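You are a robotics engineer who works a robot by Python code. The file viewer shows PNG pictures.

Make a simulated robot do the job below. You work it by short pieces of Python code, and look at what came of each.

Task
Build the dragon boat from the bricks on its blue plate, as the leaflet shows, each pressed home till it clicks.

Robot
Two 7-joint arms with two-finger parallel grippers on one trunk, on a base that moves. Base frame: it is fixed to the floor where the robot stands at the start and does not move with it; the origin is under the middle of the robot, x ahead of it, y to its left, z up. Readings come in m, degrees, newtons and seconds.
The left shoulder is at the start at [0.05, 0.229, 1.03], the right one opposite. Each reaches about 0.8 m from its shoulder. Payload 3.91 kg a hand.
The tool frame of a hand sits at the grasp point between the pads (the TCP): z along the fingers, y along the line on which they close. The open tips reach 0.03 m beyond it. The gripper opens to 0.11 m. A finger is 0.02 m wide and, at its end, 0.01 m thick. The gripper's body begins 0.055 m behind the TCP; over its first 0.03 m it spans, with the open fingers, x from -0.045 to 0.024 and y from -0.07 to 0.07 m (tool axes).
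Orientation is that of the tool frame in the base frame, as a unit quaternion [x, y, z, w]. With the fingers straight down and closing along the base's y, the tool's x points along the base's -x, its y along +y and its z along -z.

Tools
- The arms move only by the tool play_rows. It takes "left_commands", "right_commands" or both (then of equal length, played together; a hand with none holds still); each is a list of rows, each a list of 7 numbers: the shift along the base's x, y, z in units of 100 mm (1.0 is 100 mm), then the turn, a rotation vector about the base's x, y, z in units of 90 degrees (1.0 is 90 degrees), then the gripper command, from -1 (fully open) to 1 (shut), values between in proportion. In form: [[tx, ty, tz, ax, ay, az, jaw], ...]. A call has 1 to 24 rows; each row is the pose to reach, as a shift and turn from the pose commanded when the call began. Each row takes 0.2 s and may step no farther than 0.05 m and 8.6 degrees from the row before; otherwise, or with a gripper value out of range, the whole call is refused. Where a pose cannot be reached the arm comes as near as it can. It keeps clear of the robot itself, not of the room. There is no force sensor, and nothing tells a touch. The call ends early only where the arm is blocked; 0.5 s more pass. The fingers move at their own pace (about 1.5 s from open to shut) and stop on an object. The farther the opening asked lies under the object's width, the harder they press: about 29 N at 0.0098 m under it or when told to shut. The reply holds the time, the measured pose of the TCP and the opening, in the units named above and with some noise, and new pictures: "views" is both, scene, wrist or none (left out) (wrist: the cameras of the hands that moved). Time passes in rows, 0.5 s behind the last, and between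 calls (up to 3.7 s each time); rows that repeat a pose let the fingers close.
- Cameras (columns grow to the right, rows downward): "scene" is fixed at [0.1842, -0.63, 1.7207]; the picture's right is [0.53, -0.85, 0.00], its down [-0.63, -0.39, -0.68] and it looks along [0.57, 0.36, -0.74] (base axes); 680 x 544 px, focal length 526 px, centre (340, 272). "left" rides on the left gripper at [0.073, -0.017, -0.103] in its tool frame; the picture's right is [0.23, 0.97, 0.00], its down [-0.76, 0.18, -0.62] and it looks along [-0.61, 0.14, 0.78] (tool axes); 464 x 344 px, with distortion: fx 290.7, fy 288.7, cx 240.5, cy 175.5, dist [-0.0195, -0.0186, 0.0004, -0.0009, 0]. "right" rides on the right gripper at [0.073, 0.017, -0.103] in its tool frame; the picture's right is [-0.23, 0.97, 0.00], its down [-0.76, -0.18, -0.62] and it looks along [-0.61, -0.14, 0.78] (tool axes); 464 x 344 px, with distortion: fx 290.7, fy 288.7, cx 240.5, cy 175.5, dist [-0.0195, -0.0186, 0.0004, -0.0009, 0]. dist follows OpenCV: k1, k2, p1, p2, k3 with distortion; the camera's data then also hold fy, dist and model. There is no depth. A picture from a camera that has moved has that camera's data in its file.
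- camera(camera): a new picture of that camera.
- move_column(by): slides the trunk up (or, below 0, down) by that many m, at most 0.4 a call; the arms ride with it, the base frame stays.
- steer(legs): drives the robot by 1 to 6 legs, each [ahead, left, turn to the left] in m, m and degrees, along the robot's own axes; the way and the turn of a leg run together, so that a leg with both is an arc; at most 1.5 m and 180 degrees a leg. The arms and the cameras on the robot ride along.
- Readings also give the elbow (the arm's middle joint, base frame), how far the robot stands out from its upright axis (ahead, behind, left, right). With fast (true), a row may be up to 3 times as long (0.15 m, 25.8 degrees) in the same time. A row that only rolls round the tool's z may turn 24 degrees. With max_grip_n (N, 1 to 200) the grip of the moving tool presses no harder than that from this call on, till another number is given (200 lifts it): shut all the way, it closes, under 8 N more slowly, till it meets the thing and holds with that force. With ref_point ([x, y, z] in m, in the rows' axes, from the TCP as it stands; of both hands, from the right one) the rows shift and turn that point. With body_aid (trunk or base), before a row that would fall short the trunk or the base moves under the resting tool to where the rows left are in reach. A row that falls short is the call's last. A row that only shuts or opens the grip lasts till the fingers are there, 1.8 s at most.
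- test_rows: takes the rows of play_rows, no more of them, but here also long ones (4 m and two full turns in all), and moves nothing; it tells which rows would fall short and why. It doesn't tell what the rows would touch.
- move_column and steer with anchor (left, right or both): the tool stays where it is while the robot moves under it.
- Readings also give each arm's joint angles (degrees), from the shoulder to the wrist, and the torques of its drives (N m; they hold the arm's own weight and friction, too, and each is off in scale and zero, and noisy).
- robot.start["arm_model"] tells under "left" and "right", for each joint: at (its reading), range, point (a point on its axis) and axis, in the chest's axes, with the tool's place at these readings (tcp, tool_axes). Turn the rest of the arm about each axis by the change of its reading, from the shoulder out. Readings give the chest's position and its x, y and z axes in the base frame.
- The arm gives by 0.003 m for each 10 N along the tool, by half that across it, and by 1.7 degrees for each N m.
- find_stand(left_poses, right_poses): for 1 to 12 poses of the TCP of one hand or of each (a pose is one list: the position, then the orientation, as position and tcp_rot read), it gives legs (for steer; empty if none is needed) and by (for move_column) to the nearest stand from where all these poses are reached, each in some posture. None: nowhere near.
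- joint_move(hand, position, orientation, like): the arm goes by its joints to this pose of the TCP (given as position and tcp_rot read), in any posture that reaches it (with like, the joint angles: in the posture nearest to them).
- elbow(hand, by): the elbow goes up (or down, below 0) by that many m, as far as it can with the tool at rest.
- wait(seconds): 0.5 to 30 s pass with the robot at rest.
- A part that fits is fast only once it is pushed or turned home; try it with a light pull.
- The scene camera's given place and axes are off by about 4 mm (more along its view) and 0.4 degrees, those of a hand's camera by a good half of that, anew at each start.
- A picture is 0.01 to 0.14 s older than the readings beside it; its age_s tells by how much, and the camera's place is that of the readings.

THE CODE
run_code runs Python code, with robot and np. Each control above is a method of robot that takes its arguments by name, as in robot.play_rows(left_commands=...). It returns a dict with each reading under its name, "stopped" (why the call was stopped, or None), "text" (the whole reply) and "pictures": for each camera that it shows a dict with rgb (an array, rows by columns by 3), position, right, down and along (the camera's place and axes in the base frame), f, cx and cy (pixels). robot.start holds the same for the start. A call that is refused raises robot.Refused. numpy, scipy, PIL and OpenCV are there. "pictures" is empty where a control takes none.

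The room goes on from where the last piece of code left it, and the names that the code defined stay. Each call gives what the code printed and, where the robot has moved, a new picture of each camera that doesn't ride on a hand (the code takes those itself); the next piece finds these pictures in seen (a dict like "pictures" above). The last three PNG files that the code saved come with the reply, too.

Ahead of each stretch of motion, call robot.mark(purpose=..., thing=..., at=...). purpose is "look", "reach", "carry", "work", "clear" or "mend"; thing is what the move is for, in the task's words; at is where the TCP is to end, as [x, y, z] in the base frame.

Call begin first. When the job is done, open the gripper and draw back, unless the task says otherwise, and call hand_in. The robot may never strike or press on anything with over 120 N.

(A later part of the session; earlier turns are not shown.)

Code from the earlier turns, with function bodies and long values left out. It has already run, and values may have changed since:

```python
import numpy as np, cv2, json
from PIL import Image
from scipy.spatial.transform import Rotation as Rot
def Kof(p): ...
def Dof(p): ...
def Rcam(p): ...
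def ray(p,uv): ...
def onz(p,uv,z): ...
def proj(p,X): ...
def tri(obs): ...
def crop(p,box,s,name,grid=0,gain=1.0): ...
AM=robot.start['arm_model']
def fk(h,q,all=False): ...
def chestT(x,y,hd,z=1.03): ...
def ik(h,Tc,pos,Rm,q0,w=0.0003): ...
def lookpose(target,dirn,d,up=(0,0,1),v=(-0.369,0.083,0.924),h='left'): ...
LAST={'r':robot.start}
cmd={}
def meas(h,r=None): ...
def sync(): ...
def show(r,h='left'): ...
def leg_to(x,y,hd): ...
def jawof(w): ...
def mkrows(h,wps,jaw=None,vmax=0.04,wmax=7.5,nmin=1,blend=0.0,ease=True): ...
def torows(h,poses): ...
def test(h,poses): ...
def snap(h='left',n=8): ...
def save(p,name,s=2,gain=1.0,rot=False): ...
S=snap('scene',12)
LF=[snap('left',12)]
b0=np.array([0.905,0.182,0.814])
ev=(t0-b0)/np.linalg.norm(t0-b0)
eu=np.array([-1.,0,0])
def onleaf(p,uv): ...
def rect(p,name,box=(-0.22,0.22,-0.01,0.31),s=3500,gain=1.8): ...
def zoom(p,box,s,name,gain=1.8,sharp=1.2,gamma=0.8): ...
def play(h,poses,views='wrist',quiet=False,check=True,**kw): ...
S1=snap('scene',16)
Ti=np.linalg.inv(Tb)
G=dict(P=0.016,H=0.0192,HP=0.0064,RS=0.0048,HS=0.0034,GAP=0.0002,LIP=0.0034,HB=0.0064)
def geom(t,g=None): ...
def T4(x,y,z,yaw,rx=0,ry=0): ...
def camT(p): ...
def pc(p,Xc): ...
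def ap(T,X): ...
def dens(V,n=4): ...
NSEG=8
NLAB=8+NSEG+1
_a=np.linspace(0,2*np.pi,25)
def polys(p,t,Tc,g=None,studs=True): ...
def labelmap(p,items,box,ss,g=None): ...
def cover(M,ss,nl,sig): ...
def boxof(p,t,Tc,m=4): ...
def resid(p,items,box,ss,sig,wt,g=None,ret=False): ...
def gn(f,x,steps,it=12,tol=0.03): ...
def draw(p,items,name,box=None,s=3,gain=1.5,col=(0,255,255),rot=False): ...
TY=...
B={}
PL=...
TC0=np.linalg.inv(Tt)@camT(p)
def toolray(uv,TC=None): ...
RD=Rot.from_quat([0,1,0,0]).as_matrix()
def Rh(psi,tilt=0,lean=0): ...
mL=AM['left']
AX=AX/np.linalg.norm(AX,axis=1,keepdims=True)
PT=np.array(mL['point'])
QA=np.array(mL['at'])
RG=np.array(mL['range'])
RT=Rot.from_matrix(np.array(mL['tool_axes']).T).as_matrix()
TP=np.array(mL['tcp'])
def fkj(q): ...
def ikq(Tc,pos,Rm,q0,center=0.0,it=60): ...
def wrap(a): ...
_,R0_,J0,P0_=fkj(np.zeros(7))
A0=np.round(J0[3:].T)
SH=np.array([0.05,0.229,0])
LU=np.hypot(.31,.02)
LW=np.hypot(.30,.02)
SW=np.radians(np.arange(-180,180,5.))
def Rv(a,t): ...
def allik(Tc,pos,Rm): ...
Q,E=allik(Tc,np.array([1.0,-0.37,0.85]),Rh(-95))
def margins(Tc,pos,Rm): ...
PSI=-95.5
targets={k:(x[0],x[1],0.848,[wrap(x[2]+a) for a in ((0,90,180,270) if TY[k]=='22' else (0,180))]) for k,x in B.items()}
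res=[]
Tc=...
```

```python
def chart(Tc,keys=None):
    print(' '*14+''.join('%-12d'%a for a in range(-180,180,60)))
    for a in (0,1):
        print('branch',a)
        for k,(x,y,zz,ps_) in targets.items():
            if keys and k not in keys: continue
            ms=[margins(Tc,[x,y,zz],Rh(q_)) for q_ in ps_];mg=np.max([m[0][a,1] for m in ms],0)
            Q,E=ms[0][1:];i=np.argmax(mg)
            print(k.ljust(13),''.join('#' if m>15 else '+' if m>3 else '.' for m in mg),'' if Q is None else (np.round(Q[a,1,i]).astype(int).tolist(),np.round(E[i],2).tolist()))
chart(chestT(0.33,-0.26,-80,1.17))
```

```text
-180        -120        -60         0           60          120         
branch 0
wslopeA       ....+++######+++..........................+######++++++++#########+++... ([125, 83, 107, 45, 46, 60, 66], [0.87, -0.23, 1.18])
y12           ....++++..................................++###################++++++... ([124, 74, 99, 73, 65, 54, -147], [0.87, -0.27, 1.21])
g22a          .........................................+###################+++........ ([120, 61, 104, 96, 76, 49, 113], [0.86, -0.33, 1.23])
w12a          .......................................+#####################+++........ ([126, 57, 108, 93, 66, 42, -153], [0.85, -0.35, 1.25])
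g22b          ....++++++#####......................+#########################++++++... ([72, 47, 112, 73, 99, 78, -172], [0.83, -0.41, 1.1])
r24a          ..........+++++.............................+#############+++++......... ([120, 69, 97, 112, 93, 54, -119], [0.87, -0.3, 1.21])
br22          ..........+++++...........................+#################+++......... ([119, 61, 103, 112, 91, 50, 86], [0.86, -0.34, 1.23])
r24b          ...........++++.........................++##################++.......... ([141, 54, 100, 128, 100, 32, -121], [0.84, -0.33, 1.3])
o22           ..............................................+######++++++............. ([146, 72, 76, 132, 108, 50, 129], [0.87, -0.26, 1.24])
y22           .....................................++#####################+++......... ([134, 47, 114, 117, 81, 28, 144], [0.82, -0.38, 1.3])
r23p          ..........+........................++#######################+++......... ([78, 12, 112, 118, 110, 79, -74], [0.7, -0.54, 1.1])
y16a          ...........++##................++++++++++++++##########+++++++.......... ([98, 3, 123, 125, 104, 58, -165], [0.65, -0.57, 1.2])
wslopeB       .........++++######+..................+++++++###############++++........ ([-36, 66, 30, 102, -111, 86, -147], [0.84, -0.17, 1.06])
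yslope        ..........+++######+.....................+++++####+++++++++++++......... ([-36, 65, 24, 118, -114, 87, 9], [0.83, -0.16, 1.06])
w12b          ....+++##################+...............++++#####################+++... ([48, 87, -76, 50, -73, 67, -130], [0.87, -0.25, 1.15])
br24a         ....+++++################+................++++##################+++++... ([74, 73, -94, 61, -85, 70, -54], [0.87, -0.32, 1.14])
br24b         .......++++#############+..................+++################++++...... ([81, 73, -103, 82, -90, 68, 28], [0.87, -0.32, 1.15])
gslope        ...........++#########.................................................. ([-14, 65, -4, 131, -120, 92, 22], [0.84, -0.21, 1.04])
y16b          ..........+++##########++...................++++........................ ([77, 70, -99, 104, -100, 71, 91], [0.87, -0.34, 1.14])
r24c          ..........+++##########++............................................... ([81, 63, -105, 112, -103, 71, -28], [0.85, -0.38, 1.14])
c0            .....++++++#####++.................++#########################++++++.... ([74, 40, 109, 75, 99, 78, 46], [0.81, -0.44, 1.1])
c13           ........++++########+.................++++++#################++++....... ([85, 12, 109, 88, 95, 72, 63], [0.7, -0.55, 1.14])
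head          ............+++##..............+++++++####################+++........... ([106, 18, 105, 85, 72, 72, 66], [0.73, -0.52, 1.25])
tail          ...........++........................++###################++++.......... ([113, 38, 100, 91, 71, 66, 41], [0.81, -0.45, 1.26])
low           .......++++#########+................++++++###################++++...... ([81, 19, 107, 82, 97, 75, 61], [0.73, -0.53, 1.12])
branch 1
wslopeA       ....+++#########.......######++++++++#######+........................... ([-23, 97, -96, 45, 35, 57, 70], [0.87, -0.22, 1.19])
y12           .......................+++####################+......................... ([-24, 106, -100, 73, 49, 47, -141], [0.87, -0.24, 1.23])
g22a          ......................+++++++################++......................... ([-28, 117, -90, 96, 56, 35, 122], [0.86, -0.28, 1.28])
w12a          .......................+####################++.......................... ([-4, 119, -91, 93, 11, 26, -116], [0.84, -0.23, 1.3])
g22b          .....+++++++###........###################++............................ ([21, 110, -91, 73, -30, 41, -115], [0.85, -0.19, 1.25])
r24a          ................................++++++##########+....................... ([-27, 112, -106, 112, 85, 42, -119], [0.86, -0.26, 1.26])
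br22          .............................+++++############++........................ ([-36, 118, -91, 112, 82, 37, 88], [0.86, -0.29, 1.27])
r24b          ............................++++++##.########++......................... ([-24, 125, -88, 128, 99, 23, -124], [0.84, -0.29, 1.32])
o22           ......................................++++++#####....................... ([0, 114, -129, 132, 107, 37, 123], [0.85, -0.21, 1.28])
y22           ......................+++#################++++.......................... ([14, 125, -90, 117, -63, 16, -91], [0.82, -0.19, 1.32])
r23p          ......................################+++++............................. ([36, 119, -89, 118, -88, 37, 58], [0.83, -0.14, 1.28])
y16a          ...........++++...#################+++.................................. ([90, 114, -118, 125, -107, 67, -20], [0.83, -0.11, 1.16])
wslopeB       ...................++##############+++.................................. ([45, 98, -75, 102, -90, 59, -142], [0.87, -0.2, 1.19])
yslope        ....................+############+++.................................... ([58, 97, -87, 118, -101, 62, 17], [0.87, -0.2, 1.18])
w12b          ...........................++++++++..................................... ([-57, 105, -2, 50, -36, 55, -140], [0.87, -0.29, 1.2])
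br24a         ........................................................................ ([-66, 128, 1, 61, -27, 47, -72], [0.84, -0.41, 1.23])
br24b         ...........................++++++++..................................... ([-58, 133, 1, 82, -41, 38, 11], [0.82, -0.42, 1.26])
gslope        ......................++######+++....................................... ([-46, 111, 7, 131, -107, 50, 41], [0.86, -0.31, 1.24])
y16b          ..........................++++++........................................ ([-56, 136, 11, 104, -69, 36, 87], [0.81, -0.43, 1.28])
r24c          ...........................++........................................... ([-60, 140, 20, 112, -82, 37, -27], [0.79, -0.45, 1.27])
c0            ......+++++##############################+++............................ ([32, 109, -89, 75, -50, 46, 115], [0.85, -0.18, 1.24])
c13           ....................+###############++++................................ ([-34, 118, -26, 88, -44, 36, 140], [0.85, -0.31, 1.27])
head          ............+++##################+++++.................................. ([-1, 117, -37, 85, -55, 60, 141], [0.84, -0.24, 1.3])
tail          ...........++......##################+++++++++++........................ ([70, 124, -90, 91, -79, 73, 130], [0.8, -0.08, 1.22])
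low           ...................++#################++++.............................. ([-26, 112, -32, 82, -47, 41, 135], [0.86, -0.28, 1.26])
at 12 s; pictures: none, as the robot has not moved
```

```python
res=[]
for hd in (-95,-90,-85,-80,-75):
  for ys in (-0.36,-0.33,-0.30,-0.27):
    for z in (1.08,1.12,1.16,1.20):
        c,s=np.cos(np.radians(hd)),np.sin(np.radians(hd))
        ext=max(0.23*c-0.17*s,-0.20*s+0.1*abs(c));bx=0.597-0.06-ext;by=ys-(0.05*s+0.229*c)
        Tc=chestT(bx,by,hd,z);M={}
        for k,(x,y,zz,ps_) in targets.items():
            M[k]=5*int((np.max([margins(Tc,[x,y,zz],Rh(a))[0][1,1] for a in ps_],0)>5).sum())
        v=np.array(list(M.values()))
        res.append((round(float(np.sqrt(np.minimum(v,70)).sum()),1),hd,round(float(bx),3),round(float(by),3),z,{k:m for k,m in M.items() if m<50}))
res.sort(key=lambda r:-r[0])
for r_ in res[:14]: print(r_)
chart(chestT(res[0][2],res[0][3],res[0][1],res[0][4]))
```

```text
y16b': 45, 'r24c': 30})
(201.7, -85, 0.329, -0.27, 1.12, {'o22': 25, 'r24c': 35})
(199.9, -75, 0.313, -0.311, 1.12, {'br24b': 45, 'y16b': 40, 'r24c': 25})
(199.6, -80, 0.323, -0.291, 1.08, {'r24b': 45, 'y22': 45, 'r24c': 35})
(199.6, -75, 0.313, -0.311, 1.08, {'r24b': 45, 'y16b': 40, 'r24c': 35})
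(199.5, -80, 0.323, -0.261, 1.12, {'y16b': 35, 'r24c': 25})
(199.4, -95, 0.329, -0.2, 1.12, {'r24a': 25, 'o22': 20})
(199.3, -80, 0.323, -0.321, 1.16, {'o22': 20, 'y16b': 45, 'r24c': 25})
(199.2, -85, 0.329, -0.27, 1.16, {'o22': 20, 'r24c': 30})
(198.5, -90, 0.337, -0.22, 1.08, {'r24b': 45, 'o22': 30, 'y22': 45, 'r24c': 45})
(198.4, -90, 0.337, -0.25, 1.12, {'r24a': 25, 'o22': 15, 'r24c': 45})
(197.7, -95, 0.329, -0.2, 1.08, {'r24a': 35, 'o22': 20, 'r23p': 45})
              -180        -120        -60         0           60          120         
branch 0
wslopeA       ....+++####+++..............................+#########++++++######+++... ([124, 84, 92, 40, 59, 71, 63], [0.86, -0.26, 1.13])
y12           ........++..................................+################++++....... ([123, 74, 88, 70, 70, 65, -149], [0.87, -0.3, 1.16])
g22a          ..........................................+################+++.......... ([118, 61, 94, 94, 77, 61, 112], [0.85, -0.37, 1.18])
w12a          ........................................++#################+++.......... ([118, 55, 99, 93, 73, 57, -157], [0.84, -0.4, 1.19])
g22b          ........++++#++.......................++#####################++++....... ([123, 59, 105, 73, 57, 57, -168], [0.85, -0.38, 1.19])
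r24a          ............++...............................+#############++........... ([113, 69, 90, 110, 89, 67, -116], [0.86, -0.33, 1.16])
br22          ............++.............................+###############++........... ([115, 60, 94, 111, 87, 62, 88], [0.85, -0.38, 1.18])
r24b          .............+...........................++###############++............ ([144, 50, 87, 128, 85, 38, -112], [0.82, -0.36, 1.27])
o22           .............+................................++########++++............ ([147, 69, 64, 130, 95, 57, 137], [0.86, -0.29, 1.2])
y22           .......................................++#################+++........... ([127, 41, 103, 119, 79, 44, 145], [0.8, -0.44, 1.25])
r23p          .....................................++###################+++........... ([132, 33, 112, 121, 74, 35, -79], [0.77, -0.46, 1.28])
y16a          .............+++..................+++#####################++............ ([140, 27, 126, 130, 73, 20, -164], [0.74, -0.46, 1.32])
wslopeB       ............++##++.............+++++++++###################++........... ([102, 9, 113, 107, 86, 63, 101], [0.67, -0.58, 1.17])
yslope        ............+++#++.............++++++++++++########++++++++++........... ([114, 1, 125, 124, 86, 48, -122], [0.63, -0.58, 1.24])
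w12b          ....++++++##########+..............++++++######################++++++... ([89, 43, 108, 54, 81, 76, 174], [0.82, -0.47, 1.11])
br24a         .......+++++###########+................++++#################+++++...... ([78, 81, -91, 70, -87, 77, -53], [0.87, -0.31, 1.11])
br24b         ..........++++########+..................++++##############++++......... ([87, 81, -101, 90, -91, 76, 27], [0.87, -0.31, 1.11])
gslope        .............++++++........................++++......................... ([-24, 57, 18, 139, -117, 106, 17], [0.81, -0.21, 0.96])
y16b          ............++########+....................++++......................... ([93, 78, -109, 112, -96, 75, 91], [0.87, -0.33, 1.12])
r24c          ............+++#######++................................................ ([81, 71, -96, 122, -101, 79, -29], [0.86, -0.37, 1.1])
c0            .........++++#++.....................++#####################++++........ ([92, 47, 106, 76, 84, 74, 42], [0.83, -0.45, 1.12])
c13           ...........+++###+.............+++++++++###################+++.......... ([93, 15, 107, 93, 87, 72, 57], [0.71, -0.57, 1.13])
head          .............+++.................++++###################++++............ ([119, 21, 103, 86, 60, 70, 66], [0.73, -0.52, 1.25])
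tail          ......................................+++################+++............ ([124, 40, 92, 89, 62, 68, 42], [0.8, -0.45, 1.24])
low           ..........+++####+.............++++++#######################+++......... ([93, 23, 106, 86, 86, 73, 56], [0.74, -0.55, 1.13])
branch 1
wslopeA       ....+++###########################++++++#######+........................ ([-26, 97, -108, 40, 49, 68, 65], [0.86, -0.25, 1.14])
y12           ........++................++####################+....................... ([-27, 107, -108, 70, 56, 58, -145], [0.86, -0.28, 1.19])
g22a          .........................+++++++++#############++....................... ([-33, 120, -97, 94, 60, 47, 119], [0.84, -0.32, 1.24])
w12a          ........................+++++#################++........................ ([-30, 124, -89, 93, 48, 41, -145], [0.84, -0.33, 1.25])
g22b          ........++++################################+++......................... ([10, 117, -90, 73, -14, 44, -128], [0.83, -0.23, 1.24])
r24a          ...................................++++##########+...................... ([-35, 113, -111, 110, 80, 54, -115], [0.85, -0.3, 1.21])
br22          .................................+++++##########+....................... ([-33, 121, -102, 111, 74, 46, 92], [0.84, -0.33, 1.24])
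r24b          .................................+++++++++#####++....................... ([-42, 130, -91, 128, 87, 43, -112], [0.82, -0.38, 1.26])
o22           ......................................++++++++####+..................... ([-22, 113, -123, 130, 93, 52, 136], [0.85, -0.28, 1.22])
y22           .......................++++++++++++++++++++++++......................... ([-1, 134, -89, 119, 0, 16, -153], [0.79, -0.26, 1.32])
r23p          .......................+#########+++++++++.............................. ([38, 130, -89, 121, -78, 40, 45], [0.78, -0.15, 1.27])
y16a          .............+++################+++++................................... ([95, 125, -111, 130, -103, 79, -29], [0.79, -0.09, 1.1])
wslopeB       ............++++#################+++++.................................. ([75, 107, -94, 107, -91, 71, -146], [0.84, -0.18, 1.14])
yslope        ............+++++###############+++..................................... ([99, 109, -114, 124, -101, 79, 10], [0.84, -0.17, 1.1])
w12b          ...................++#################++++.............................. ([4, 97, -39, 54, -62, 67, -134], [0.86, -0.26, 1.15])
br24a         .......................+++########+++++................................. ([-48, 119, -1, 70, -45, 53, -65], [0.85, -0.38, 1.21])
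br24b         ......................++#######++++..................................... ([-42, 122, 0, 90, -58, 48, 19], [0.84, -0.38, 1.23])
gslope        ...................++++++++++++++....................................... ([111, 98, -130, 139, -107, 80, 27], [0.86, -0.23, 1.1])
y16b          ......................++#####+++........................................ ([-43, 122, 12, 112, -79, 50, 89], [0.84, -0.38, 1.23])
r24c          .......................+++#+++.......................................... ([-49, 129, 21, 122, -85, 48, -27], [0.82, -0.42, 1.24])
c0            .........++++##############################+++.......................... ([40, 116, -91, 76, -52, 53, 112], [0.83, -0.18, 1.21])
c13           ...........++++++##################+++++................................ ([-8, 117, -42, 93, -54, 45, 143], [0.84, -0.28, 1.25])
head          .............++++##############++++++................................... ([23, 116, -46, 86, -64, 74, 142], [0.83, -0.22, 1.24])
tail          .............+++.....########++++++++++++++++++++....................... ([70, 128, -84, 89, -78, 81, 125], [0.78, -0.09, 1.18])
low           ..........++++#######################++++++............................. ([4, 113, -51, 86, -56, 50, 136], [0.85, -0.25, 1.23])
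at 12 s; pictures: none, as the robot has not moved
```

```python
for z in (0.5,0.6,0.7): 
    X=onz(S1,np.array([[0,515],[0,452],[40,510],[0,380],[0,406]]),z);print(z,np.round(ap(Ti,X)[:,:2],3).tolist())
STAND=(0.33,-0.262,-85)
robot.mark(purpose='reach',thing='brown 2x4 brick',at=[0.994,-0.577,0.85])
r=robot.move_column(by=0.09);LAST['r']=r;sync();show(r)
LF.append(snap('left',30));zoom(LF[-1],(0,0,464,230),3,'a.png')
def chest_now():
    r=LAST['r'];T=np.eye(4);T[:3,:3]=Rot.from_matrix(np.array(r['chest axes'])).as_matrix();T[:3,3]=r['chest position'];return T
print(chest_now())
Tc=chestT(*STAND,1.12);Tn=chest_now()
pg=np.array([0.93,-0.50,1.17]);Rg=Rh(70)
mg,Q,E=margins(Tc,pg,Rg)
for i in range(14,44,2): print(np.degrees(SW[i]).round(),mg[1,1,i].round(),np.round(Q[1,1,i]),np.round(E[i],2))
```

```text
0.5 [[-0.035, -0.157], [-0.062, -0.003], [0.049, -0.167], [-0.099, 0.209], [-0.085, 0.128]]
0.6 [[0.017, -0.203], [-0.008, -0.061], [0.094, -0.212], [-0.041, 0.134], [-0.028, 0.059]]
0.7 [[0.069, -0.248], [0.047, -0.119], [0.14, -0.257], [0.016, 0.058], [0.028, -0.01]]
t 13.4 stopped None | [0.7764, 0.2652, 1.0262] [-0.522, 0.586, -0.507, -0.356] w 0.1099 q [101.1, 109.9, -108.5, 126.3, 147.7, -23.4, 97.9] elb [0.593, 0.7016, 1.0968] base [0.2518, 0.3017, -44.3] chest [0.2508, 0.3021, 1.1182]
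[[ 7.15308749e-01 -6.98808552e-01 -3.57656562e-05  2.50800000e-01]
 [ 6.98808548e-01  7.15308749e-01 -8.49409468e-05  3.02100000e-01]
 [ 8.49409468e-05  3.57656562e-05  9.99999996e-01  1.11820000e+00]
 [ 0.00000000e+00  0.00000000e+00  0.00000000e+00  1.00000000e+00]]
-110.0 -9.0 [ 19. 101.  14.  82. -82. 124. -31.] [ 0.86 -0.26  1.19]
-100.0 -3.0 [ 23. 108.   3.  82. -76. 118. -32.] [ 0.85 -0.25  1.22]
-90.0 3.0 [ 23. 114.  -4.  82. -69. 112. -35.] [ 0.84 -0.24  1.24]
-80.0 10.0 [ 21. 121. -10.  82. -63. 105. -37.] [ 0.83 -0.23  1.27]
-70.0 15.0 [ 18. 127. -16.  82. -56. 100. -41.] [ 0.81 -0.23  1.3 ]
-60.0 14.0 [ 15. 133. -21.  82. -49.  94. -45.] [ 0.79 -0.24  1.32]
-50.0 8.0 [ 11. 139. -26.  82. -42.  90. -50.] [ 0.77 -0.25  1.35]
-40.0 2.0 [  7. 145. -31.  82. -34.  86. -55.] [ 0.75 -0.26  1.37]
-30.0 -3.0 [  3. 150. -37.  82. -26.  82. -61.] [ 0.73 -0.28  1.38]
-20.0 -8.0 [ -1. 155. -42.  82. -18.  80. -67.] [ 0.71 -0.3   1.39]
-10.0 -13.0 [ -6. 160. -48.  82.  -9.  78. -74.] [ 0.69 -0.33  1.4 ]
0.0 -17.0 [-12. 164. -54.  82.   0.  78. -80.] [ 0.67 -0.35  1.4 ]
10.0 -20.0 [-17. 167. -60.  82.   9.  78. -87.] [ 0.66 -0.38  1.4 ]
20.0 -23.0 [-23. 170. -66.  82.  18.  80. -94.] [ 0.64 -0.41  1.39]
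30.0 -25.0 [ -29.  172.  -73.   82.   26.   82. -100.] [ 0.64 -0.44  1.38]
at 13 s; pictures: scene, a.png
```

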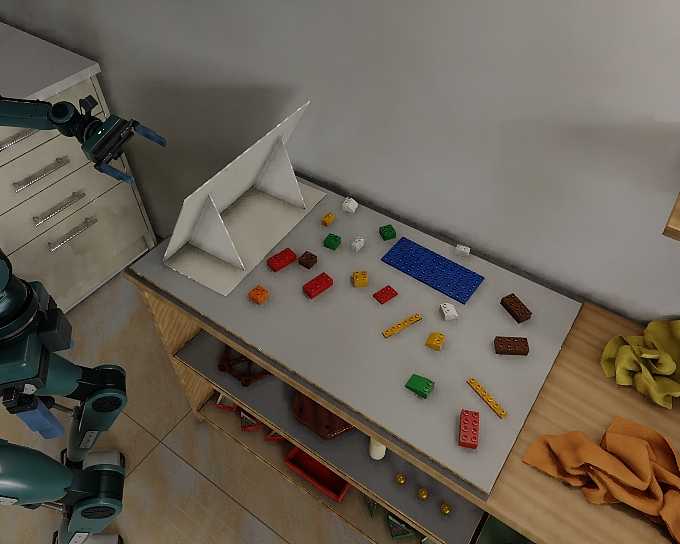

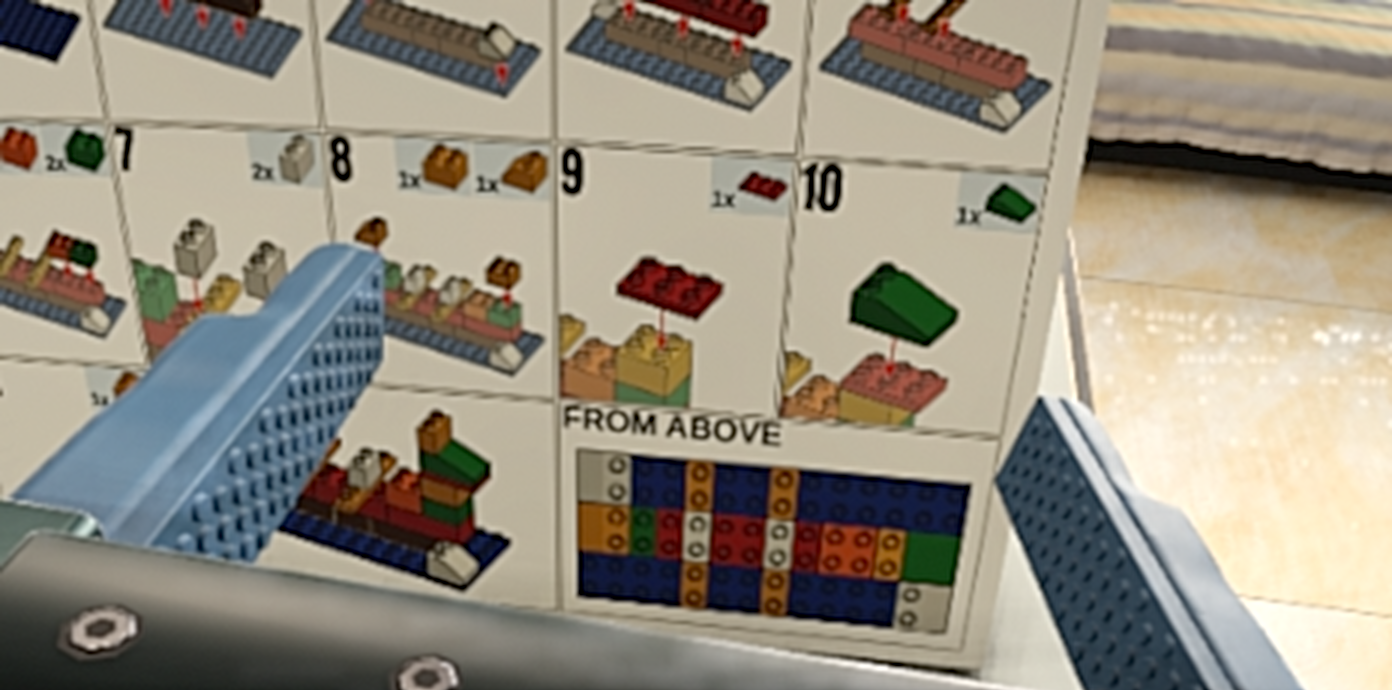

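```python
def chest_now():
    r=LAST['r'];T=np.eye(4);T[:3,:3]=Rot.from_matrix(np.array(r['chest axes']).T).as_matrix();T[:3,3]=r['chest position'];return T
Tn=chest_now();qn=np.array(LAST['r']['left_joint angles'])
print(ap(Tn,fkj(qn)[0]),LAST['r']['left_position'])
HANDPTS=np.array([[x,y,0.03] for x in(-.01,.01) for y in(-.065,.065)]+[[x,y,-0.055] for x in(-.045,.024) for y in(-.07,.07)]+[[0.1,-0.017,-0.11],[0.07,-0.017,-0.09]])
def leafdist(X):
    d=X-b0;u=np.clip(d@eu,-.215,.215);v=np.clip(d@ev,0,0.30)
    return np.linalg.norm(d-u[:,None]*eu-v[:,None]*ev,axis=1).min()
def simj(q0,q1,Tc,n=11,pr=True):
    out=[]
    for s in np.linspace(0,1,n):
        p_,R_,_,P=fkj(q0*(1-s)+q1*s);X=ap(Tc,HANDPTS@R_.T+p_)
        out.append((ap(Tc,p_),X[:,2].min(),X[:,0].max(),leafdist(X)))
        if pr: print(round(s,1),np.round(ap(Tc,p_),3),'z',np.round(Tc[:3,:3]@R_[:,2],2),'low',round(X[:,2].min(),3),'xmax',round(X[:,0].max(),3),'leaf',round(leafdist(X),3),'el',np.round(ap(Tc,P[3]),2))
    return out
qg=Q[1,1,22];print(qg);simj(qn,qg,Tn);
```

```text
[0.77468721 0.26602696 1.02611936] [0.7764, 0.2652, 1.0262]
[ 18.26961087 126.81499358 -15.89270038  82.26884479 -55.98379794
  99.7342657  -40.91548843]
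0.0 [0.775 0.266 1.026] z [ 0.11 -0.97 -0.23] low 0.981 xmax 0.846 leaf 0.135 el [0.59 0.7  1.1 ]
0.1 [0.858 0.312 1.039] z [ 0.45 -0.86 -0.23] low 0.97 xmax 0.918 leaf 0.164 el [0.58 0.71 1.11]
0.2 [0.916 0.361 1.085] z [ 0.66 -0.74 -0.07] low 1.018 xmax 0.944 leaf 0.235 el [0.58 0.71 1.13]
0.3 [0.938 0.394 1.149] z [ 0.71 -0.69  0.14] low 1.074 xmax 0.999 leaf 0.323 el [0.57 0.71 1.15]
0.4 [0.928 0.403 1.207] z [ 0.59 -0.75  0.3 ] low 1.082 xmax 0.999 leaf 0.333 el [0.57 0.71 1.17]
0.5 [0.899 0.393 1.238] z [ 0.38 -0.88  0.29] low 1.117 xmax 0.962 leaf 0.324 el [0.57 0.71 1.19]
0.6 [0.867 0.38  1.234] z [ 0.17 -0.98  0.09] low 1.156 xmax 0.936 leaf 0.315 el [0.57 0.7  1.22]
0.7 [0.845 0.382 1.206] z [ 0.01 -0.97 -0.26] low 1.135 xmax 0.945 leaf 0.32 el [0.57 0.69 1.24]
0.8 [0.839 0.408 1.172] z [-0.05 -0.78 -0.63] low 1.106 xmax 0.938 leaf 0.334 el [0.58 0.68 1.26]
0.9 [0.847 0.456 1.155] z [-0.04 -0.43 -0.9 ] low 1.107 xmax 0.924 leaf 0.356 el [0.58 0.66 1.28]
1.0 [0.861 0.513 1.168] z [-0. -0. -1.] low 1.138 xmax 0.935 leaf 0.418 el [0.59 0.64 1.3 ]
at 13 s; pictures: none, as the robot has not moved
```

```python
def jmove(pos,Rm,like):
    r=robot.joint_move(hand='left',position=[float(v) for v in pos],orientation=Rot.from_matrix(Rm).as_quat().tolist(),like=[float(v) for v in like])
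    LAST['r']=r;cmd['left']=[np.array(pos,float),Rm.copy(),cmd['left'][2]];show(r);p,R_=meas('left')
    print('   meas-cmd mm',np.round((p-pos)*1e3,1),'deg',np.round(np.degrees(Rot.from_matrix(R_@Rm.T).as_rotvec()),2))
    return r
p_,R_,_,_=fkj(qg)
r=jmove(ap(Tn,p_),Tn[:3,:3]@R_,qg)
ok=r['stopped'] is None and r['left_position'][2]>1.16 and np.abs(np.array(r['left_joint angles'])-qg).max()<25
if ok:
    l1=leg_to(0.27,0.10,-85)
    D=Rot.from_euler('z',85,degrees=True).apply([STAND[0]-0.27,STAND[1]-0.10,0])
    r=robot.steer(legs=[l1,[float(D[0]),float(D[1]),0.0]]);LAST['r']=r;sync();print(r['text'])
    W0=snap('left',12);save(W0,'a.png',3,1.3)
```

```text
t 18.5 stopped None | [0.8594, 0.5128, 1.1682] [0.822, -0.569, 0.001, 0.001] w 0.1099 q [18.6, 127.4, -16.8, 82.4, -55.4, 99.4, -41.3] elb [0.5917, 0.636, 1.2967] base [0.2518, 0.3017, -44.3] chest [0.2507, 0.3022, 1.1187]
   meas-cmd mm [-1.8  0.2 -0. ] deg [-0.15 -0.04 -0.06]
time_s: 27.2
left_position: [0.9133, -0.4607, 1.1682]
left_tcp_rot: [-0.568, 0.823, 0.0, -0.001]
left_grip_width: 0.1099
left_joint angles: [18.5, 127.4, -16.7, 82.4, -55.3, 99.4, -41.3]
left_joint torques: [2.89, 8.02, 7.56, -2.89, -0.11, -0.26, 0.17]
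left_elbow: [0.7928, -0.1912, 1.3003]
right_position: [0.0179, -0.5917, 1.1912]
right_tcp_rot: [0.681, 0.732, 0.0, 0.0]
right_grip_width: 0.11
right_joint angles: [-7.6, 129.1, 32.9, 102.6, -46.6, 99.4, -149.3]
right_joint torques: [7.92, 7.27, 4.21, -2.89, 0.07, -0.04, -0.09]
right_elbow: [-0.136, -0.3414, 1.3186]
trunk travel left (down, up): [-0.338, 0.165]
robot x, y, heading: [0.3169, -0.2192, -86.0]
stands out: [0.4, 0.295, 0.645, 0.537]
chest position: [0.3169, -0.2153, 1.1178]
chest axes: [[0.0728, -0.9973, 0.0], [0.9973, 0.0728, 0.0], [0.0, 0.0, 1.0]]
stopped in leg 2: the robot was blocked (the scanner: something stands in the base's way); the commanded pose is now the measured one
at 27 s; pictures: scene, a.png
```

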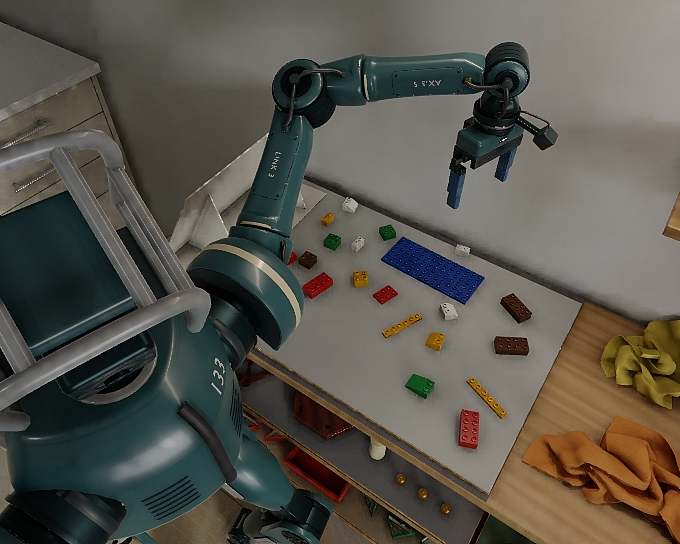

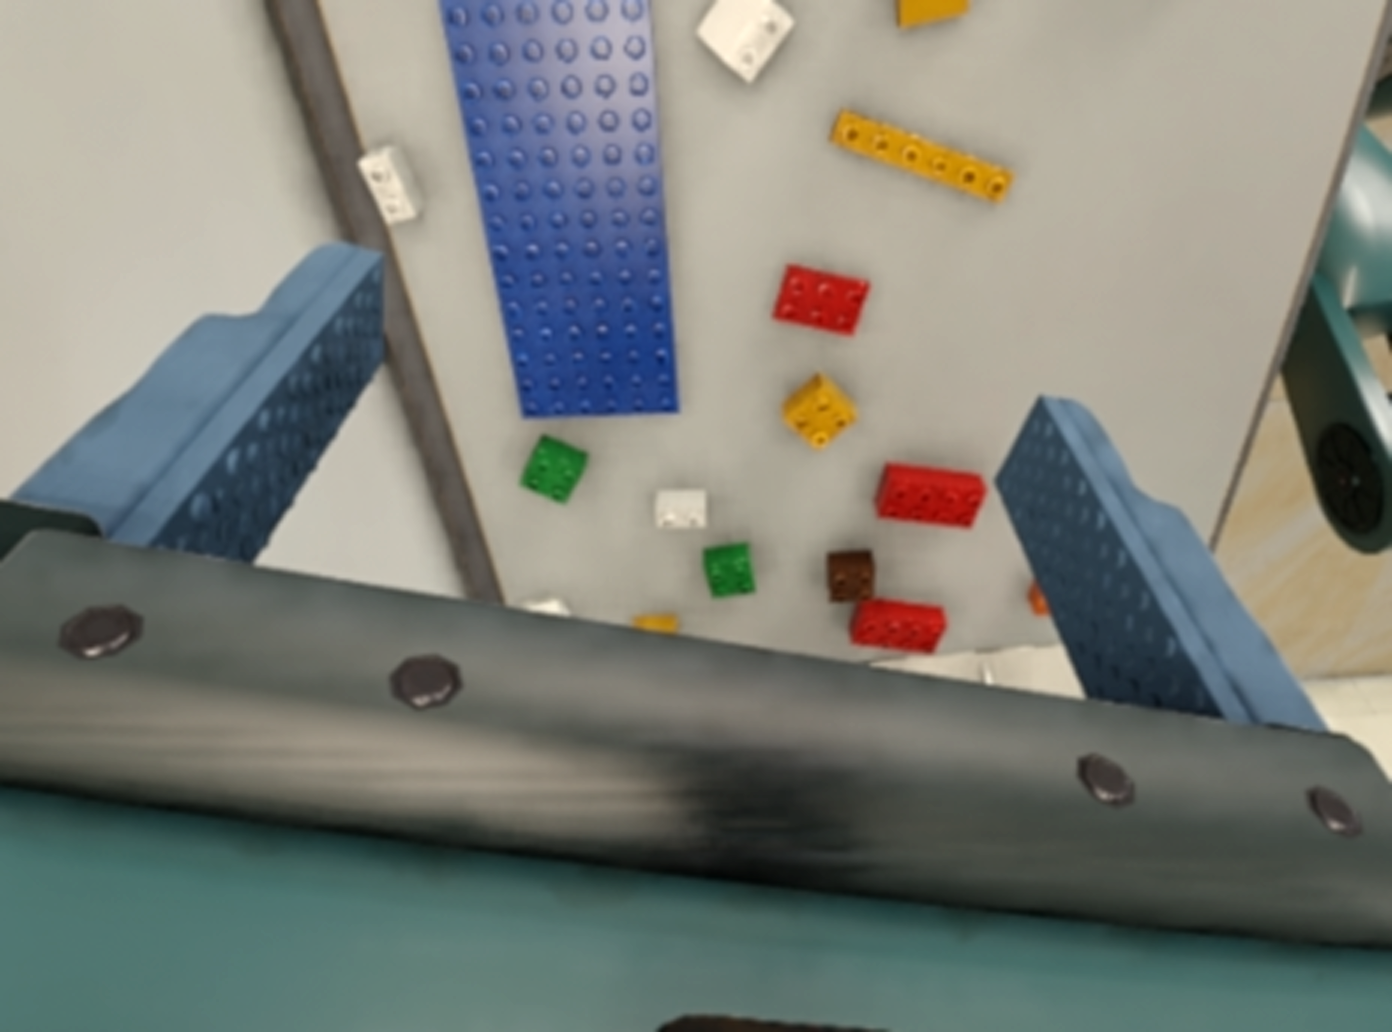

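```python
def plane_of(p,a,b):
    n=np.cross(ray(p,np.array(a)),ray(p,np.array(b)));n/=np.linalg.norm(n);return n,n@p['position']
def line_at(pl1,pl2,y):
    return np.linalg.solve(np.array([pl1[0],pl2[0],[0,1,0]]),[pl1[1],pl2[1],y])
def edge_pts(p,pts,axis,w=4):
    g=p['f32'].mean(-1);out=[]
    for u,v in pts:
        u,v=int(round(u)),int(round(v))
        pr=g[v-w:v+w+1,u-1:u+2].mean(1) if axis else g[v-1:v+2,u-w:u+w+1].mean(0)
        d=np.abs(np.diff(pr));d=np.maximum(d-0.3*d.max(),0);c=(d*(np.arange(len(d))+0.5-w)).sum()/d.sum()
        out.append(np.array([u,v+c] if axis else [u+c,v])+0.5)
    return out
print(S['f32'].mean(-1)[245:275,480].round(),S['f32'].mean(-1)[200:230,380].round())
print(W0['f32'].mean(-1)[10,85:120].round(),W0['f32'].mean(-1)[180,145:175].round())
crop(S,(440,220,540,290),10,'a.png',10,1.5)
targets.pop('low');chart(chest_now(),['wslopeA','r24a','br22','r24b','o22','w12b','br24a','br24b','gslope','y16b','r24c','c0','c13','head','tail'])
```

```text
[105. 101.  93.  86.  86.  61.  56.  56.  50.  52.  51.  49.  35. 123.
 130. 124. 122. 122. 125. 126. 126. 125. 126. 125. 125. 125. 124. 124.
 124. 141.] [117. 110.  99.  93.  87.  84.  63.  52.  56.  34.  38.  37.  26.  98.
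 117. 111. 111. 109. 108. 108. 109. 107. 108. 110. 111. 108. 124.  24.
  22.  24.]
[122. 117. 110. 100.  89.  76.  61.  55.  54.  58.  66.  72.  75.  75.
  76.  76.  77.  78.  78.  76.  73.  70.  69.  82. 110. 131. 137. 138.
 140. 141. 141. 142. 142. 142. 142.] [123. 117. 109.  99.  81.  66.  62.  58.  55.  54.  57.  61.  63.  64.
  61.  58.  74. 106. 123. 126. 126. 128. 129. 130. 129. 130. 129. 129.
 130. 130.]
              -180        -120        -60         0           60          120         
branch 0
wslopeA       ....++++##++................................+####################++++... ([115, 81, 96, 46, 65, 71, 64], [0.86, -0.25, 1.13])
r24a          ............++..............................++#############++........... ([121, 65, 86, 116, 89, 62, -112], [0.84, -0.32, 1.18])
br22          ..........................................++###############++........... ([121, 57, 92, 115, 86, 58, 94], [0.83, -0.36, 1.2])
r24b          ........................................++################++............ ([147, 46, 90, 130, 84, 34, -103], [0.79, -0.34, 1.29])
o22           .............+...............................+++++++++++++++............ ([157, 62, 62, 137, 97, 47, 138], [0.83, -0.27, 1.24])
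w12b          ....++++###############...............+++++######################++++... ([44, 90, -66, 44, -74, 75, -131], [0.86, -0.25, 1.11])
br24a         ....++++++##############+................+++###################++++++... ([89, 23, 107, 55, 81, 76, -113], [0.71, -0.51, 1.11])
br24b         .........++++##########+.................++++###############++++........ ([85, 78, -98, 78, -88, 77, 25], [0.85, -0.31, 1.11])
gslope        .............++####+.......................+++++........................ ([-22, 73, 13, 129, -108, 93, 24], [0.84, -0.21, 1.03])
y16b          ...........+++########+....................++++++++.........++.......... ([91, 75, -106, 101, -93, 75, 87], [0.85, -0.33, 1.11])
r24c          ............++#########+................................................ ([92, 69, -108, 110, -95, 75, -33], [0.84, -0.36, 1.12])
c0            ........+++++#++....................++######################+++++....... ([92, 48, 105, 74, 83, 74, 50], [0.81, -0.42, 1.12])
c13           ..........+++#####+..........+++++++++++####################+++......... ([93, 19, 106, 85, 86, 73, 67], [0.69, -0.53, 1.13])
head          .............+++................++++####################++++............ ([118, 25, 103, 78, 59, 73, 75], [0.72, -0.48, 1.24])
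tail          ......................................++#################+++............ ([124, 41, 92, 86, 61, 69, 49], [0.78, -0.42, 1.24])
branch 1
wslopeA       ....++++####..............#####################+........................ ([-27, 99, -107, 46, 50, 66, 68], [0.86, -0.23, 1.15])
r24a          ...................................+++++#########+...................... ([-31, 118, -110, 116, 80, 49, -111], [0.84, -0.29, 1.23])
br22          .................................++++++########++....................... ([-37, 124, -98, 115, 76, 45, 97], [0.82, -0.32, 1.25])
r24b          ................................++++++++++++++++........................ ([-33, 134, -90, 130, 84, 34, -103], [0.79, -0.34, 1.29])
o22           ......................................++++++++++++...................... ([13, 136, -136, 137, 89, 19, 136], [0.77, -0.17, 1.32])
w12b          .......................############+++++................................ ([-30, 94, -1, 44, -65, 72, -133], [0.86, -0.25, 1.12])
br24a         ...........................++++++++++................................... ([-59, 123, -1, 55, -30, 57, -71], [0.82, -0.38, 1.19])
br24b         ........................+++#####++++.................................... ([-49, 125, 2, 78, -47, 50, 13], [0.81, -0.38, 1.22])
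gslope        ...................+##########+++....................................... ([56, 93, -75, 129, -101, 75, 28], [0.86, -0.23, 1.12])
y16b          .......................++####+++........................................ ([-46, 126, 12, 101, -68, 49, 82], [0.81, -0.38, 1.23])
r24c          ........................+++++++......................................... ([-50, 132, 18, 110, -73, 46, -36], [0.79, -0.41, 1.24])
c0            ........+++++##############################+++.......................... ([40, 115, -90, 74, -51, 54, 116], [0.83, -0.16, 1.2])
c13           ...........+++++++##################+++++............................... ([-18, 118, -37, 85, -44, 45, 140], [0.83, -0.28, 1.24])
head          .............++++################++++++................................. ([12, 115, -40, 78, -59, 73, 141], [0.83, -0.22, 1.24])
tail          .....................##########++++++++++++++++++....................... ([70, 127, -83, 86, -77, 82, 130], [0.8, -0.07, 1.18])
at 27 s; pictures: a.png
```

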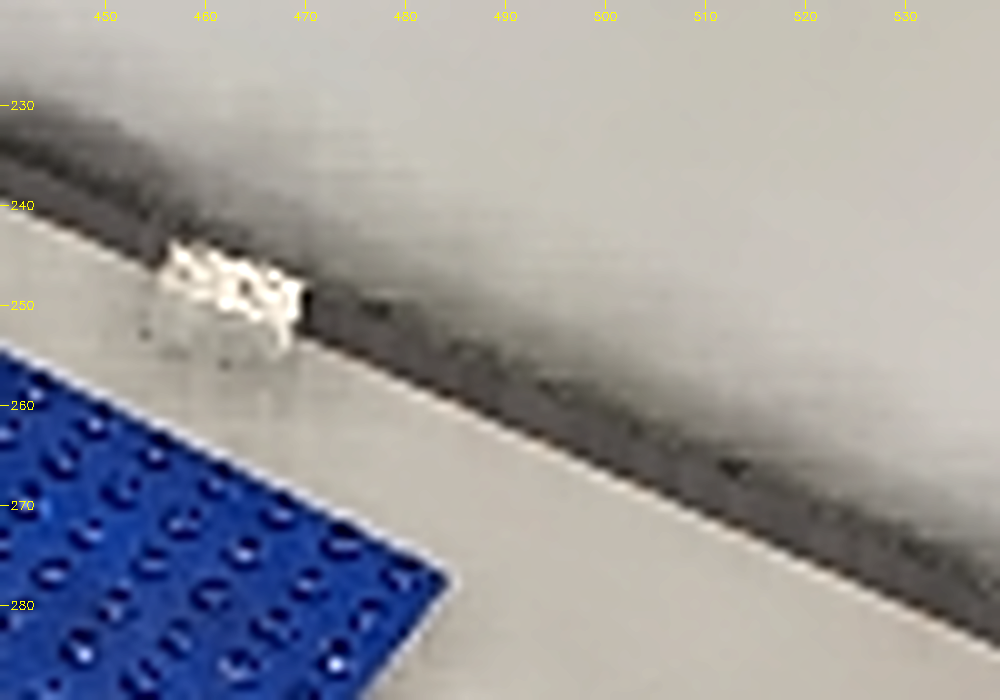

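```python
for y in (-0.09,-0.41):
    print('wall',line_at(plane_of(W0,(89.5,10.5),(149,180.5)),plane_of(S,(480.5,250),(380.5,206.3)),y),'mat edge',line_at(plane_of(W0,(108.8,10.5),(162,180.5)),plane_of(S,(480.5,258),(380.5,213.2)),y))
# mask of the gripper body in the hand picture, and the fingers for a given opening
BODY=np.zeros((344,464),np.uint8)
cv2.fillPoly(BODY,[np.array([[0,186],[10,174],[455,244],[464,252],[464,344],[0,344]],np.int32)],1)
TC=TC0.copy()
def fingermask(p,w,grow=0.0012):
    M=BODY.copy();Tt=np.linalg.inv(TC)
    for s in (-1,1):
        for (z0,z1,t0_,t1_,hw) in [(0.031,0.0,0.010,0.012,0.0105),(0.008,-0.06,0.0165,0.021,0.0115)]:
            X=np.array([[x*(hw+grow),s*(w/2+y),z+grow] for x in(-1,1) for z,t in((z0,t0_),(z1,t1_)) for y in(0.0-grow*0.3,t+grow)])
            cv2.fillConvexPoly(M,cv2.convexHull(np.round(pc(p,ap(Tt,X))*16).astype(np.int32)),1,cv2.LINE_8,4)
    return M
FM=fingermask(W0,0.11)
SIG=0.8
def fit_world(p,t,x0,z,mask,freez=False,ss=4,others=(),steps=(0.0004,0.0004,0.7)):
    Ci=np.linalg.inv(camT(p));box=boxof(p,t,Ci@T4(x0[0],x0[1],z,x0[2]),8);wt=1.0-mask[box[1]:box[3],box[0]:box[2]]
    if freez: return gn(lambda x:resid(p,list(others)+[(t,Ci@T4(x[0],x[1],x[3],x[2]))],box,ss,SIG,wt),list(x0[:3])+[z],list(steps)+[0.0006],it=20)
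    return gn(lambda x:resid(p,list(others)+[(t,Ci@T4(x[0],x[1],z,x[2]))],box,ss,SIG,wt),x0[:3],steps,it=20)
x,e=fit_world(W0,'base',PL[:3],0.81,FM,True,steps=(0.0007,0.0007,0.3));print('plate',x,e,PL);PLw=x
Cw=np.linalg.inv(camT(W0));items=[('base',Cw@T4(x[0],x[1],x[3],x[2]))];Bw={}
for k in ['w12b','g22b','w12a','g22a','br22','r24a','r24b','y22','r23p','y16a','wslopeB']:
    x,e=fit_world(W0,TY[k],B[k]+np.r_[PLw[:2]-PL[:2],0],PLw[3],FM,steps=(0.0008,0.0008,2));Bw[k]=x;print(k,np.round(x,4),np.round((x-B[k])*[1e3,1e3,1],1),round(e,1));items.append((TY[k],Cw@T4(x[0],x[1],PLw[3],x[2])))
im=draw(W0,items,None,(0,0,464,260),3,1.2);im[cv2.Canny(cv2.resize(FM[:260]*255,None,fx=3,fy=3),50,100)>0]=(255,0,0);Image.fromarray(im).save('a.png')
```

```text
wall [ 1.13352011 -0.09        0.82816905] mat edge [ 1.10610704 -0.09        0.83295486]
wall [ 1.11549578 -0.41        0.83044874] mat edge [ 1.08826662 -0.41        0.83335026]
plate [  1.00304654  -0.3655067  -95.16277261   0.79771562] 23.400317019806543 [  1.01317837  -0.36835067 -95.47706733   0.80899327]
w12b [ 1.088  -0.4175  6.835 ] [-13.3  -8.4  -3.8] 8.9
g22b [ 1.0499 -0.2292 52.6739] [-7.9 -4.4  0.7] 8.7
w12a [ 0.9736 -0.1846 85.1476] [-9.6 -2.1  1.4] 13.2
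g22a [ 0.9488 -0.1275  2.928 ] [-8.9 -1.5 -0.5] 7.4
br22 [ 0.8643 -0.1096 -2.3596] [-10.3  -0.1  -0.3] 15.5
r24a [ 8.313000e-01 -5.510000e-02  1.611615e+02] [-10.7   1.9  -1.2] 15.1
r24b [  0.8096  -0.1752 164.8826] [-10.9  -1.    0.5] 9.7
y22 [ 0.8778 -0.2506 38.0476] [-10.9  -5.1   2. ] 6.9
r23p [  0.8716  -0.3199 159.2095] [-11.3  -5.1  -0.7] 6.3
y16a [ 0.8141 -0.3923 63.8625] [-12.3  -5.8  -0.8] 7.3
wslopeB [  0.8991  -0.4657 -45.5683] [-11.   -9.1   0.9] 7.7
at 27 s; pictures: a.png
```

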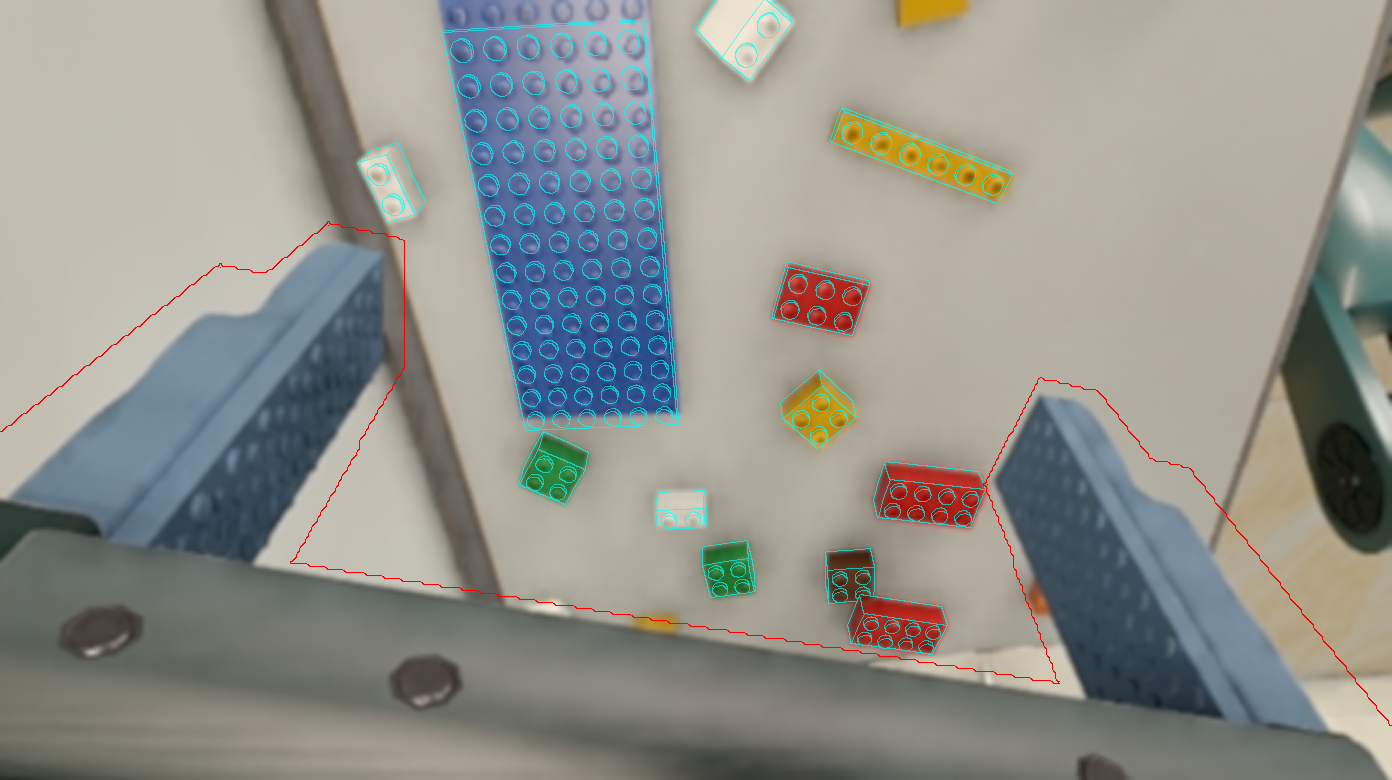

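```python
def resid(p,items,box,ss,sig,wt,g=None,ret=False):
    x0,y0,x1,y1=box;I=p['f32'][y0:y1,x0:x1].reshape(-1,3)
    use,C=cover(labelmap(p,items,box,ss,g),ss,1+len(items)*NLAB,sig)
    H,W=C.shape[:2];A=C.reshape(H*W,-1)
    yy,xx=np.mgrid[:H,:W];xx=(xx.ravel()/W-.5).astype(np.float32);yy=(yy.ravel()/H-.5).astype(np.float32)
    pol=np.stack([xx,yy,xx*xx,xx*yy,yy*yy],1);own=np.where(use==0,-1,(use-1)//NLAB);ex=[]
    for o in np.unique(own):
        a=A[:,own==o].sum(1,keepdims=True);ex.append(a*(pol if o<0 or items[o][0]=='base' else pol[:,:2]))
    A=np.hstack([A]+ex)
    w=wt.reshape(-1,1).astype(np.float32);Aw=(A*w).astype(float)
    c=np.linalg.solve(Aw.T@Aw+1e-2*np.eye(A.shape[1]),Aw.T@(I*w))
    if ret: return (A@c).reshape(H,W,3)
    return ((A@c-I)*w).ravel()
x,e=fit_world(W0,'base',[1.003,-0.375,-95.3],0.815,FM,True,steps=(0.0007,0.0007,0.3));print('plate',x,e);PLw=x
k='br24a';ph=np.array([B[k][0]-0.008,B[k][1]-0.005,0.925])
ps=mkrows('left',[(ph,Rh(B[k][2]))],jaw=jawof(0.056))
robot.mark(purpose='reach',thing='brown 2x4 brick',at=[ph[0],ph[1],0.85])
r=play('left',ps)
V1=snap('left',10);save(V1,'a.png',3,1.3)
```

```text
plate [  0.99927052  -0.37861933 -95.57260076   0.80749851] 13.089136788925808
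t 29.7 stopped None | [0.9874, -0.5813, 0.9237] [-0.488, 0.873, 0.001, -0.002] w 0.0565 q [-45.2, 115.0, 12.3, 58.8, -54.8, 71.2, -60.3] elb [0.8317, -0.3375, 1.2017] base [0.3169, -0.2192, -86.0] chest [0.317, -0.2153, 1.1178]
   meas-cmd mm [ 1.   0.7 -1.3] deg [-0.01  0.26 -0.05]
at 30 s; pictures: scene, a.png
```

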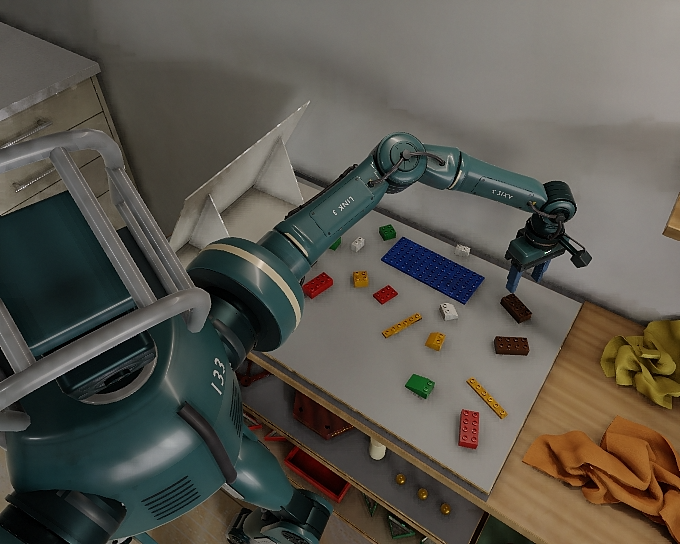

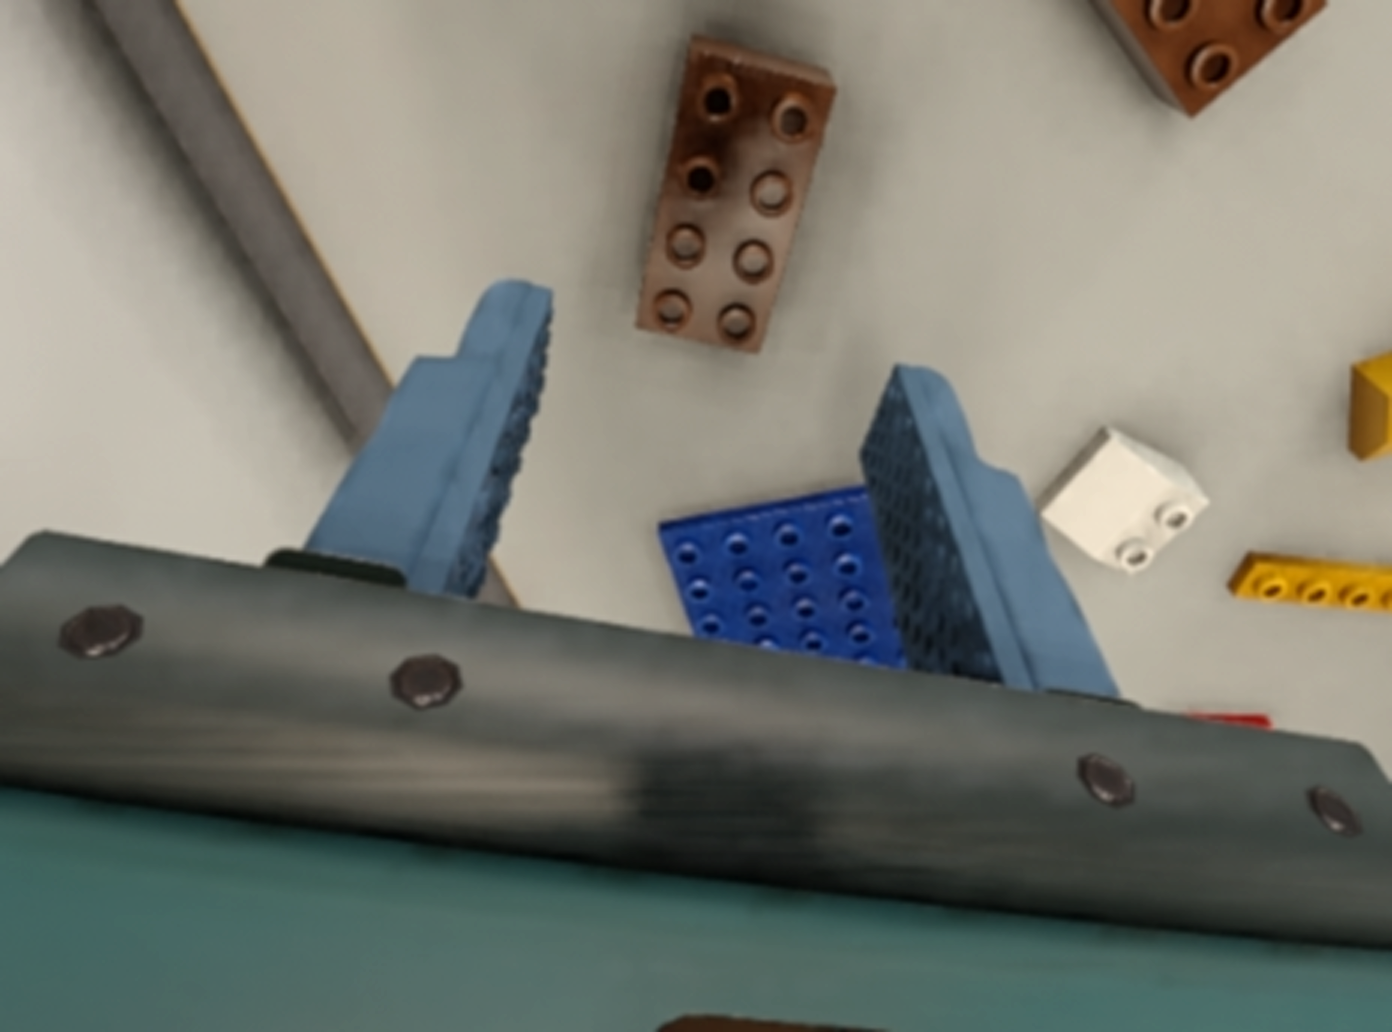

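```python
G['RI']=0.0032
NLAB=8+NSEG+3
def polys(p,t,Tc,g=None,studs=True):
    g=g or G
    F,st=geom(t,g);o=np.linalg.inv(Tc)[:3,3];out=[]
    for k,(V,n) in enumerate(F):
        if (o-V[0])@n>0: out.append((pc(p,ap(Tc,dens(V,6 if t=='base' else 2))),k))
    if studs:
        st=st[np.argsort(-np.linalg.norm(st-o,axis=1))]
        d=o-st;a0=np.arctan2(d[:,1],d[:,0])
        aa=a0[:,None]+np.linspace(-np.pi/2,np.pi/2,2*NSEG+1)[None]
        ring=st[:,None]+g['RS']*np.stack([np.cos(aa),np.sin(aa),0*aa],-1)
        lo=pc(p,ap(Tc,ring));hi=pc(p,ap(Tc,ring+[0,0,g['HS']]))
        cir=np.stack([np.cos(_a),np.sin(_a),0*_a],-1)[None]
        top=pc(p,ap(Tc,st[:,None]+g['RS']*cir+[0,0,g['HS']]));inn=pc(p,ap(Tc,st[:,None]+g['RI']*cir+[0,0,g['HS']]))
        sh=np.linalg.norm(d[:,:2],axis=1)/np.maximum(d[:,2],1e-3)*g['HS']
        be=np.arccos(np.clip(sh/2/g['RI'],0,0.999));u=np.linspace(-1,1,9)[None]
        a1=a0[:,None]+be[:,None]*u;a2=a0[:,None]+np.pi+be[:,None]*u
        l1=st[:,None]+g['RI']*np.stack([np.cos(a1),np.sin(a1),0*a1],-1)+[0,0,g['HS']];l2=st[:,None]+g['RI']*np.stack([np.cos(a2),np.sin(a2),0*a2],-1)
        lens=pc(p,ap(Tc,np.concatenate([l1,l2],1)))
        for i in range(len(st)):
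            for s in range(NSEG):
                out.append((np.vstack([lo[i,2*s:2*s+3],hi[i,2*s:2*s+3][::-1]]),8+s))
            out.append((top[i],8+NSEG));out.append((inn[i],9+NSEG))
            if be[i]>0.1: out.append((lens[i],10+NSEG))
    return out
V1=snap('left',30)
FM1=fingermask(V1,0.056)
x,e=fit_world(V1,'24',[0.986,-0.585,58.5],0.81,FM1,True);print(x,e)
C1=np.linalg.inv(camT(V1))
draw(V1,[('24',C1@T4(x[0],x[1],x[3],x[2]))],'a.png',(195,0,300,130),9,1.3)
im1=crop(V1,(140,80,200,150),12,'b.png',10,1.5);im2=crop(V1,(270,105,330,175),12,'b.png',10,1.5);Image.fromarray(np.hstack([im1,im2])).save('b.png')
im1=crop(W0,(85,70,145,140),12,'c.png',10,1.5);im2=crop(LF[2],(320,115,380,185),12,'c.png',10,1.8);Image.fromarray(np.hstack([im1,im2])).save('c.png')
```

```text
[ 0.98254529 -0.58907597 57.55938702  0.81321454] 11.063114005039507
at 30 s; pictures: a.png, b.png, c.png
```

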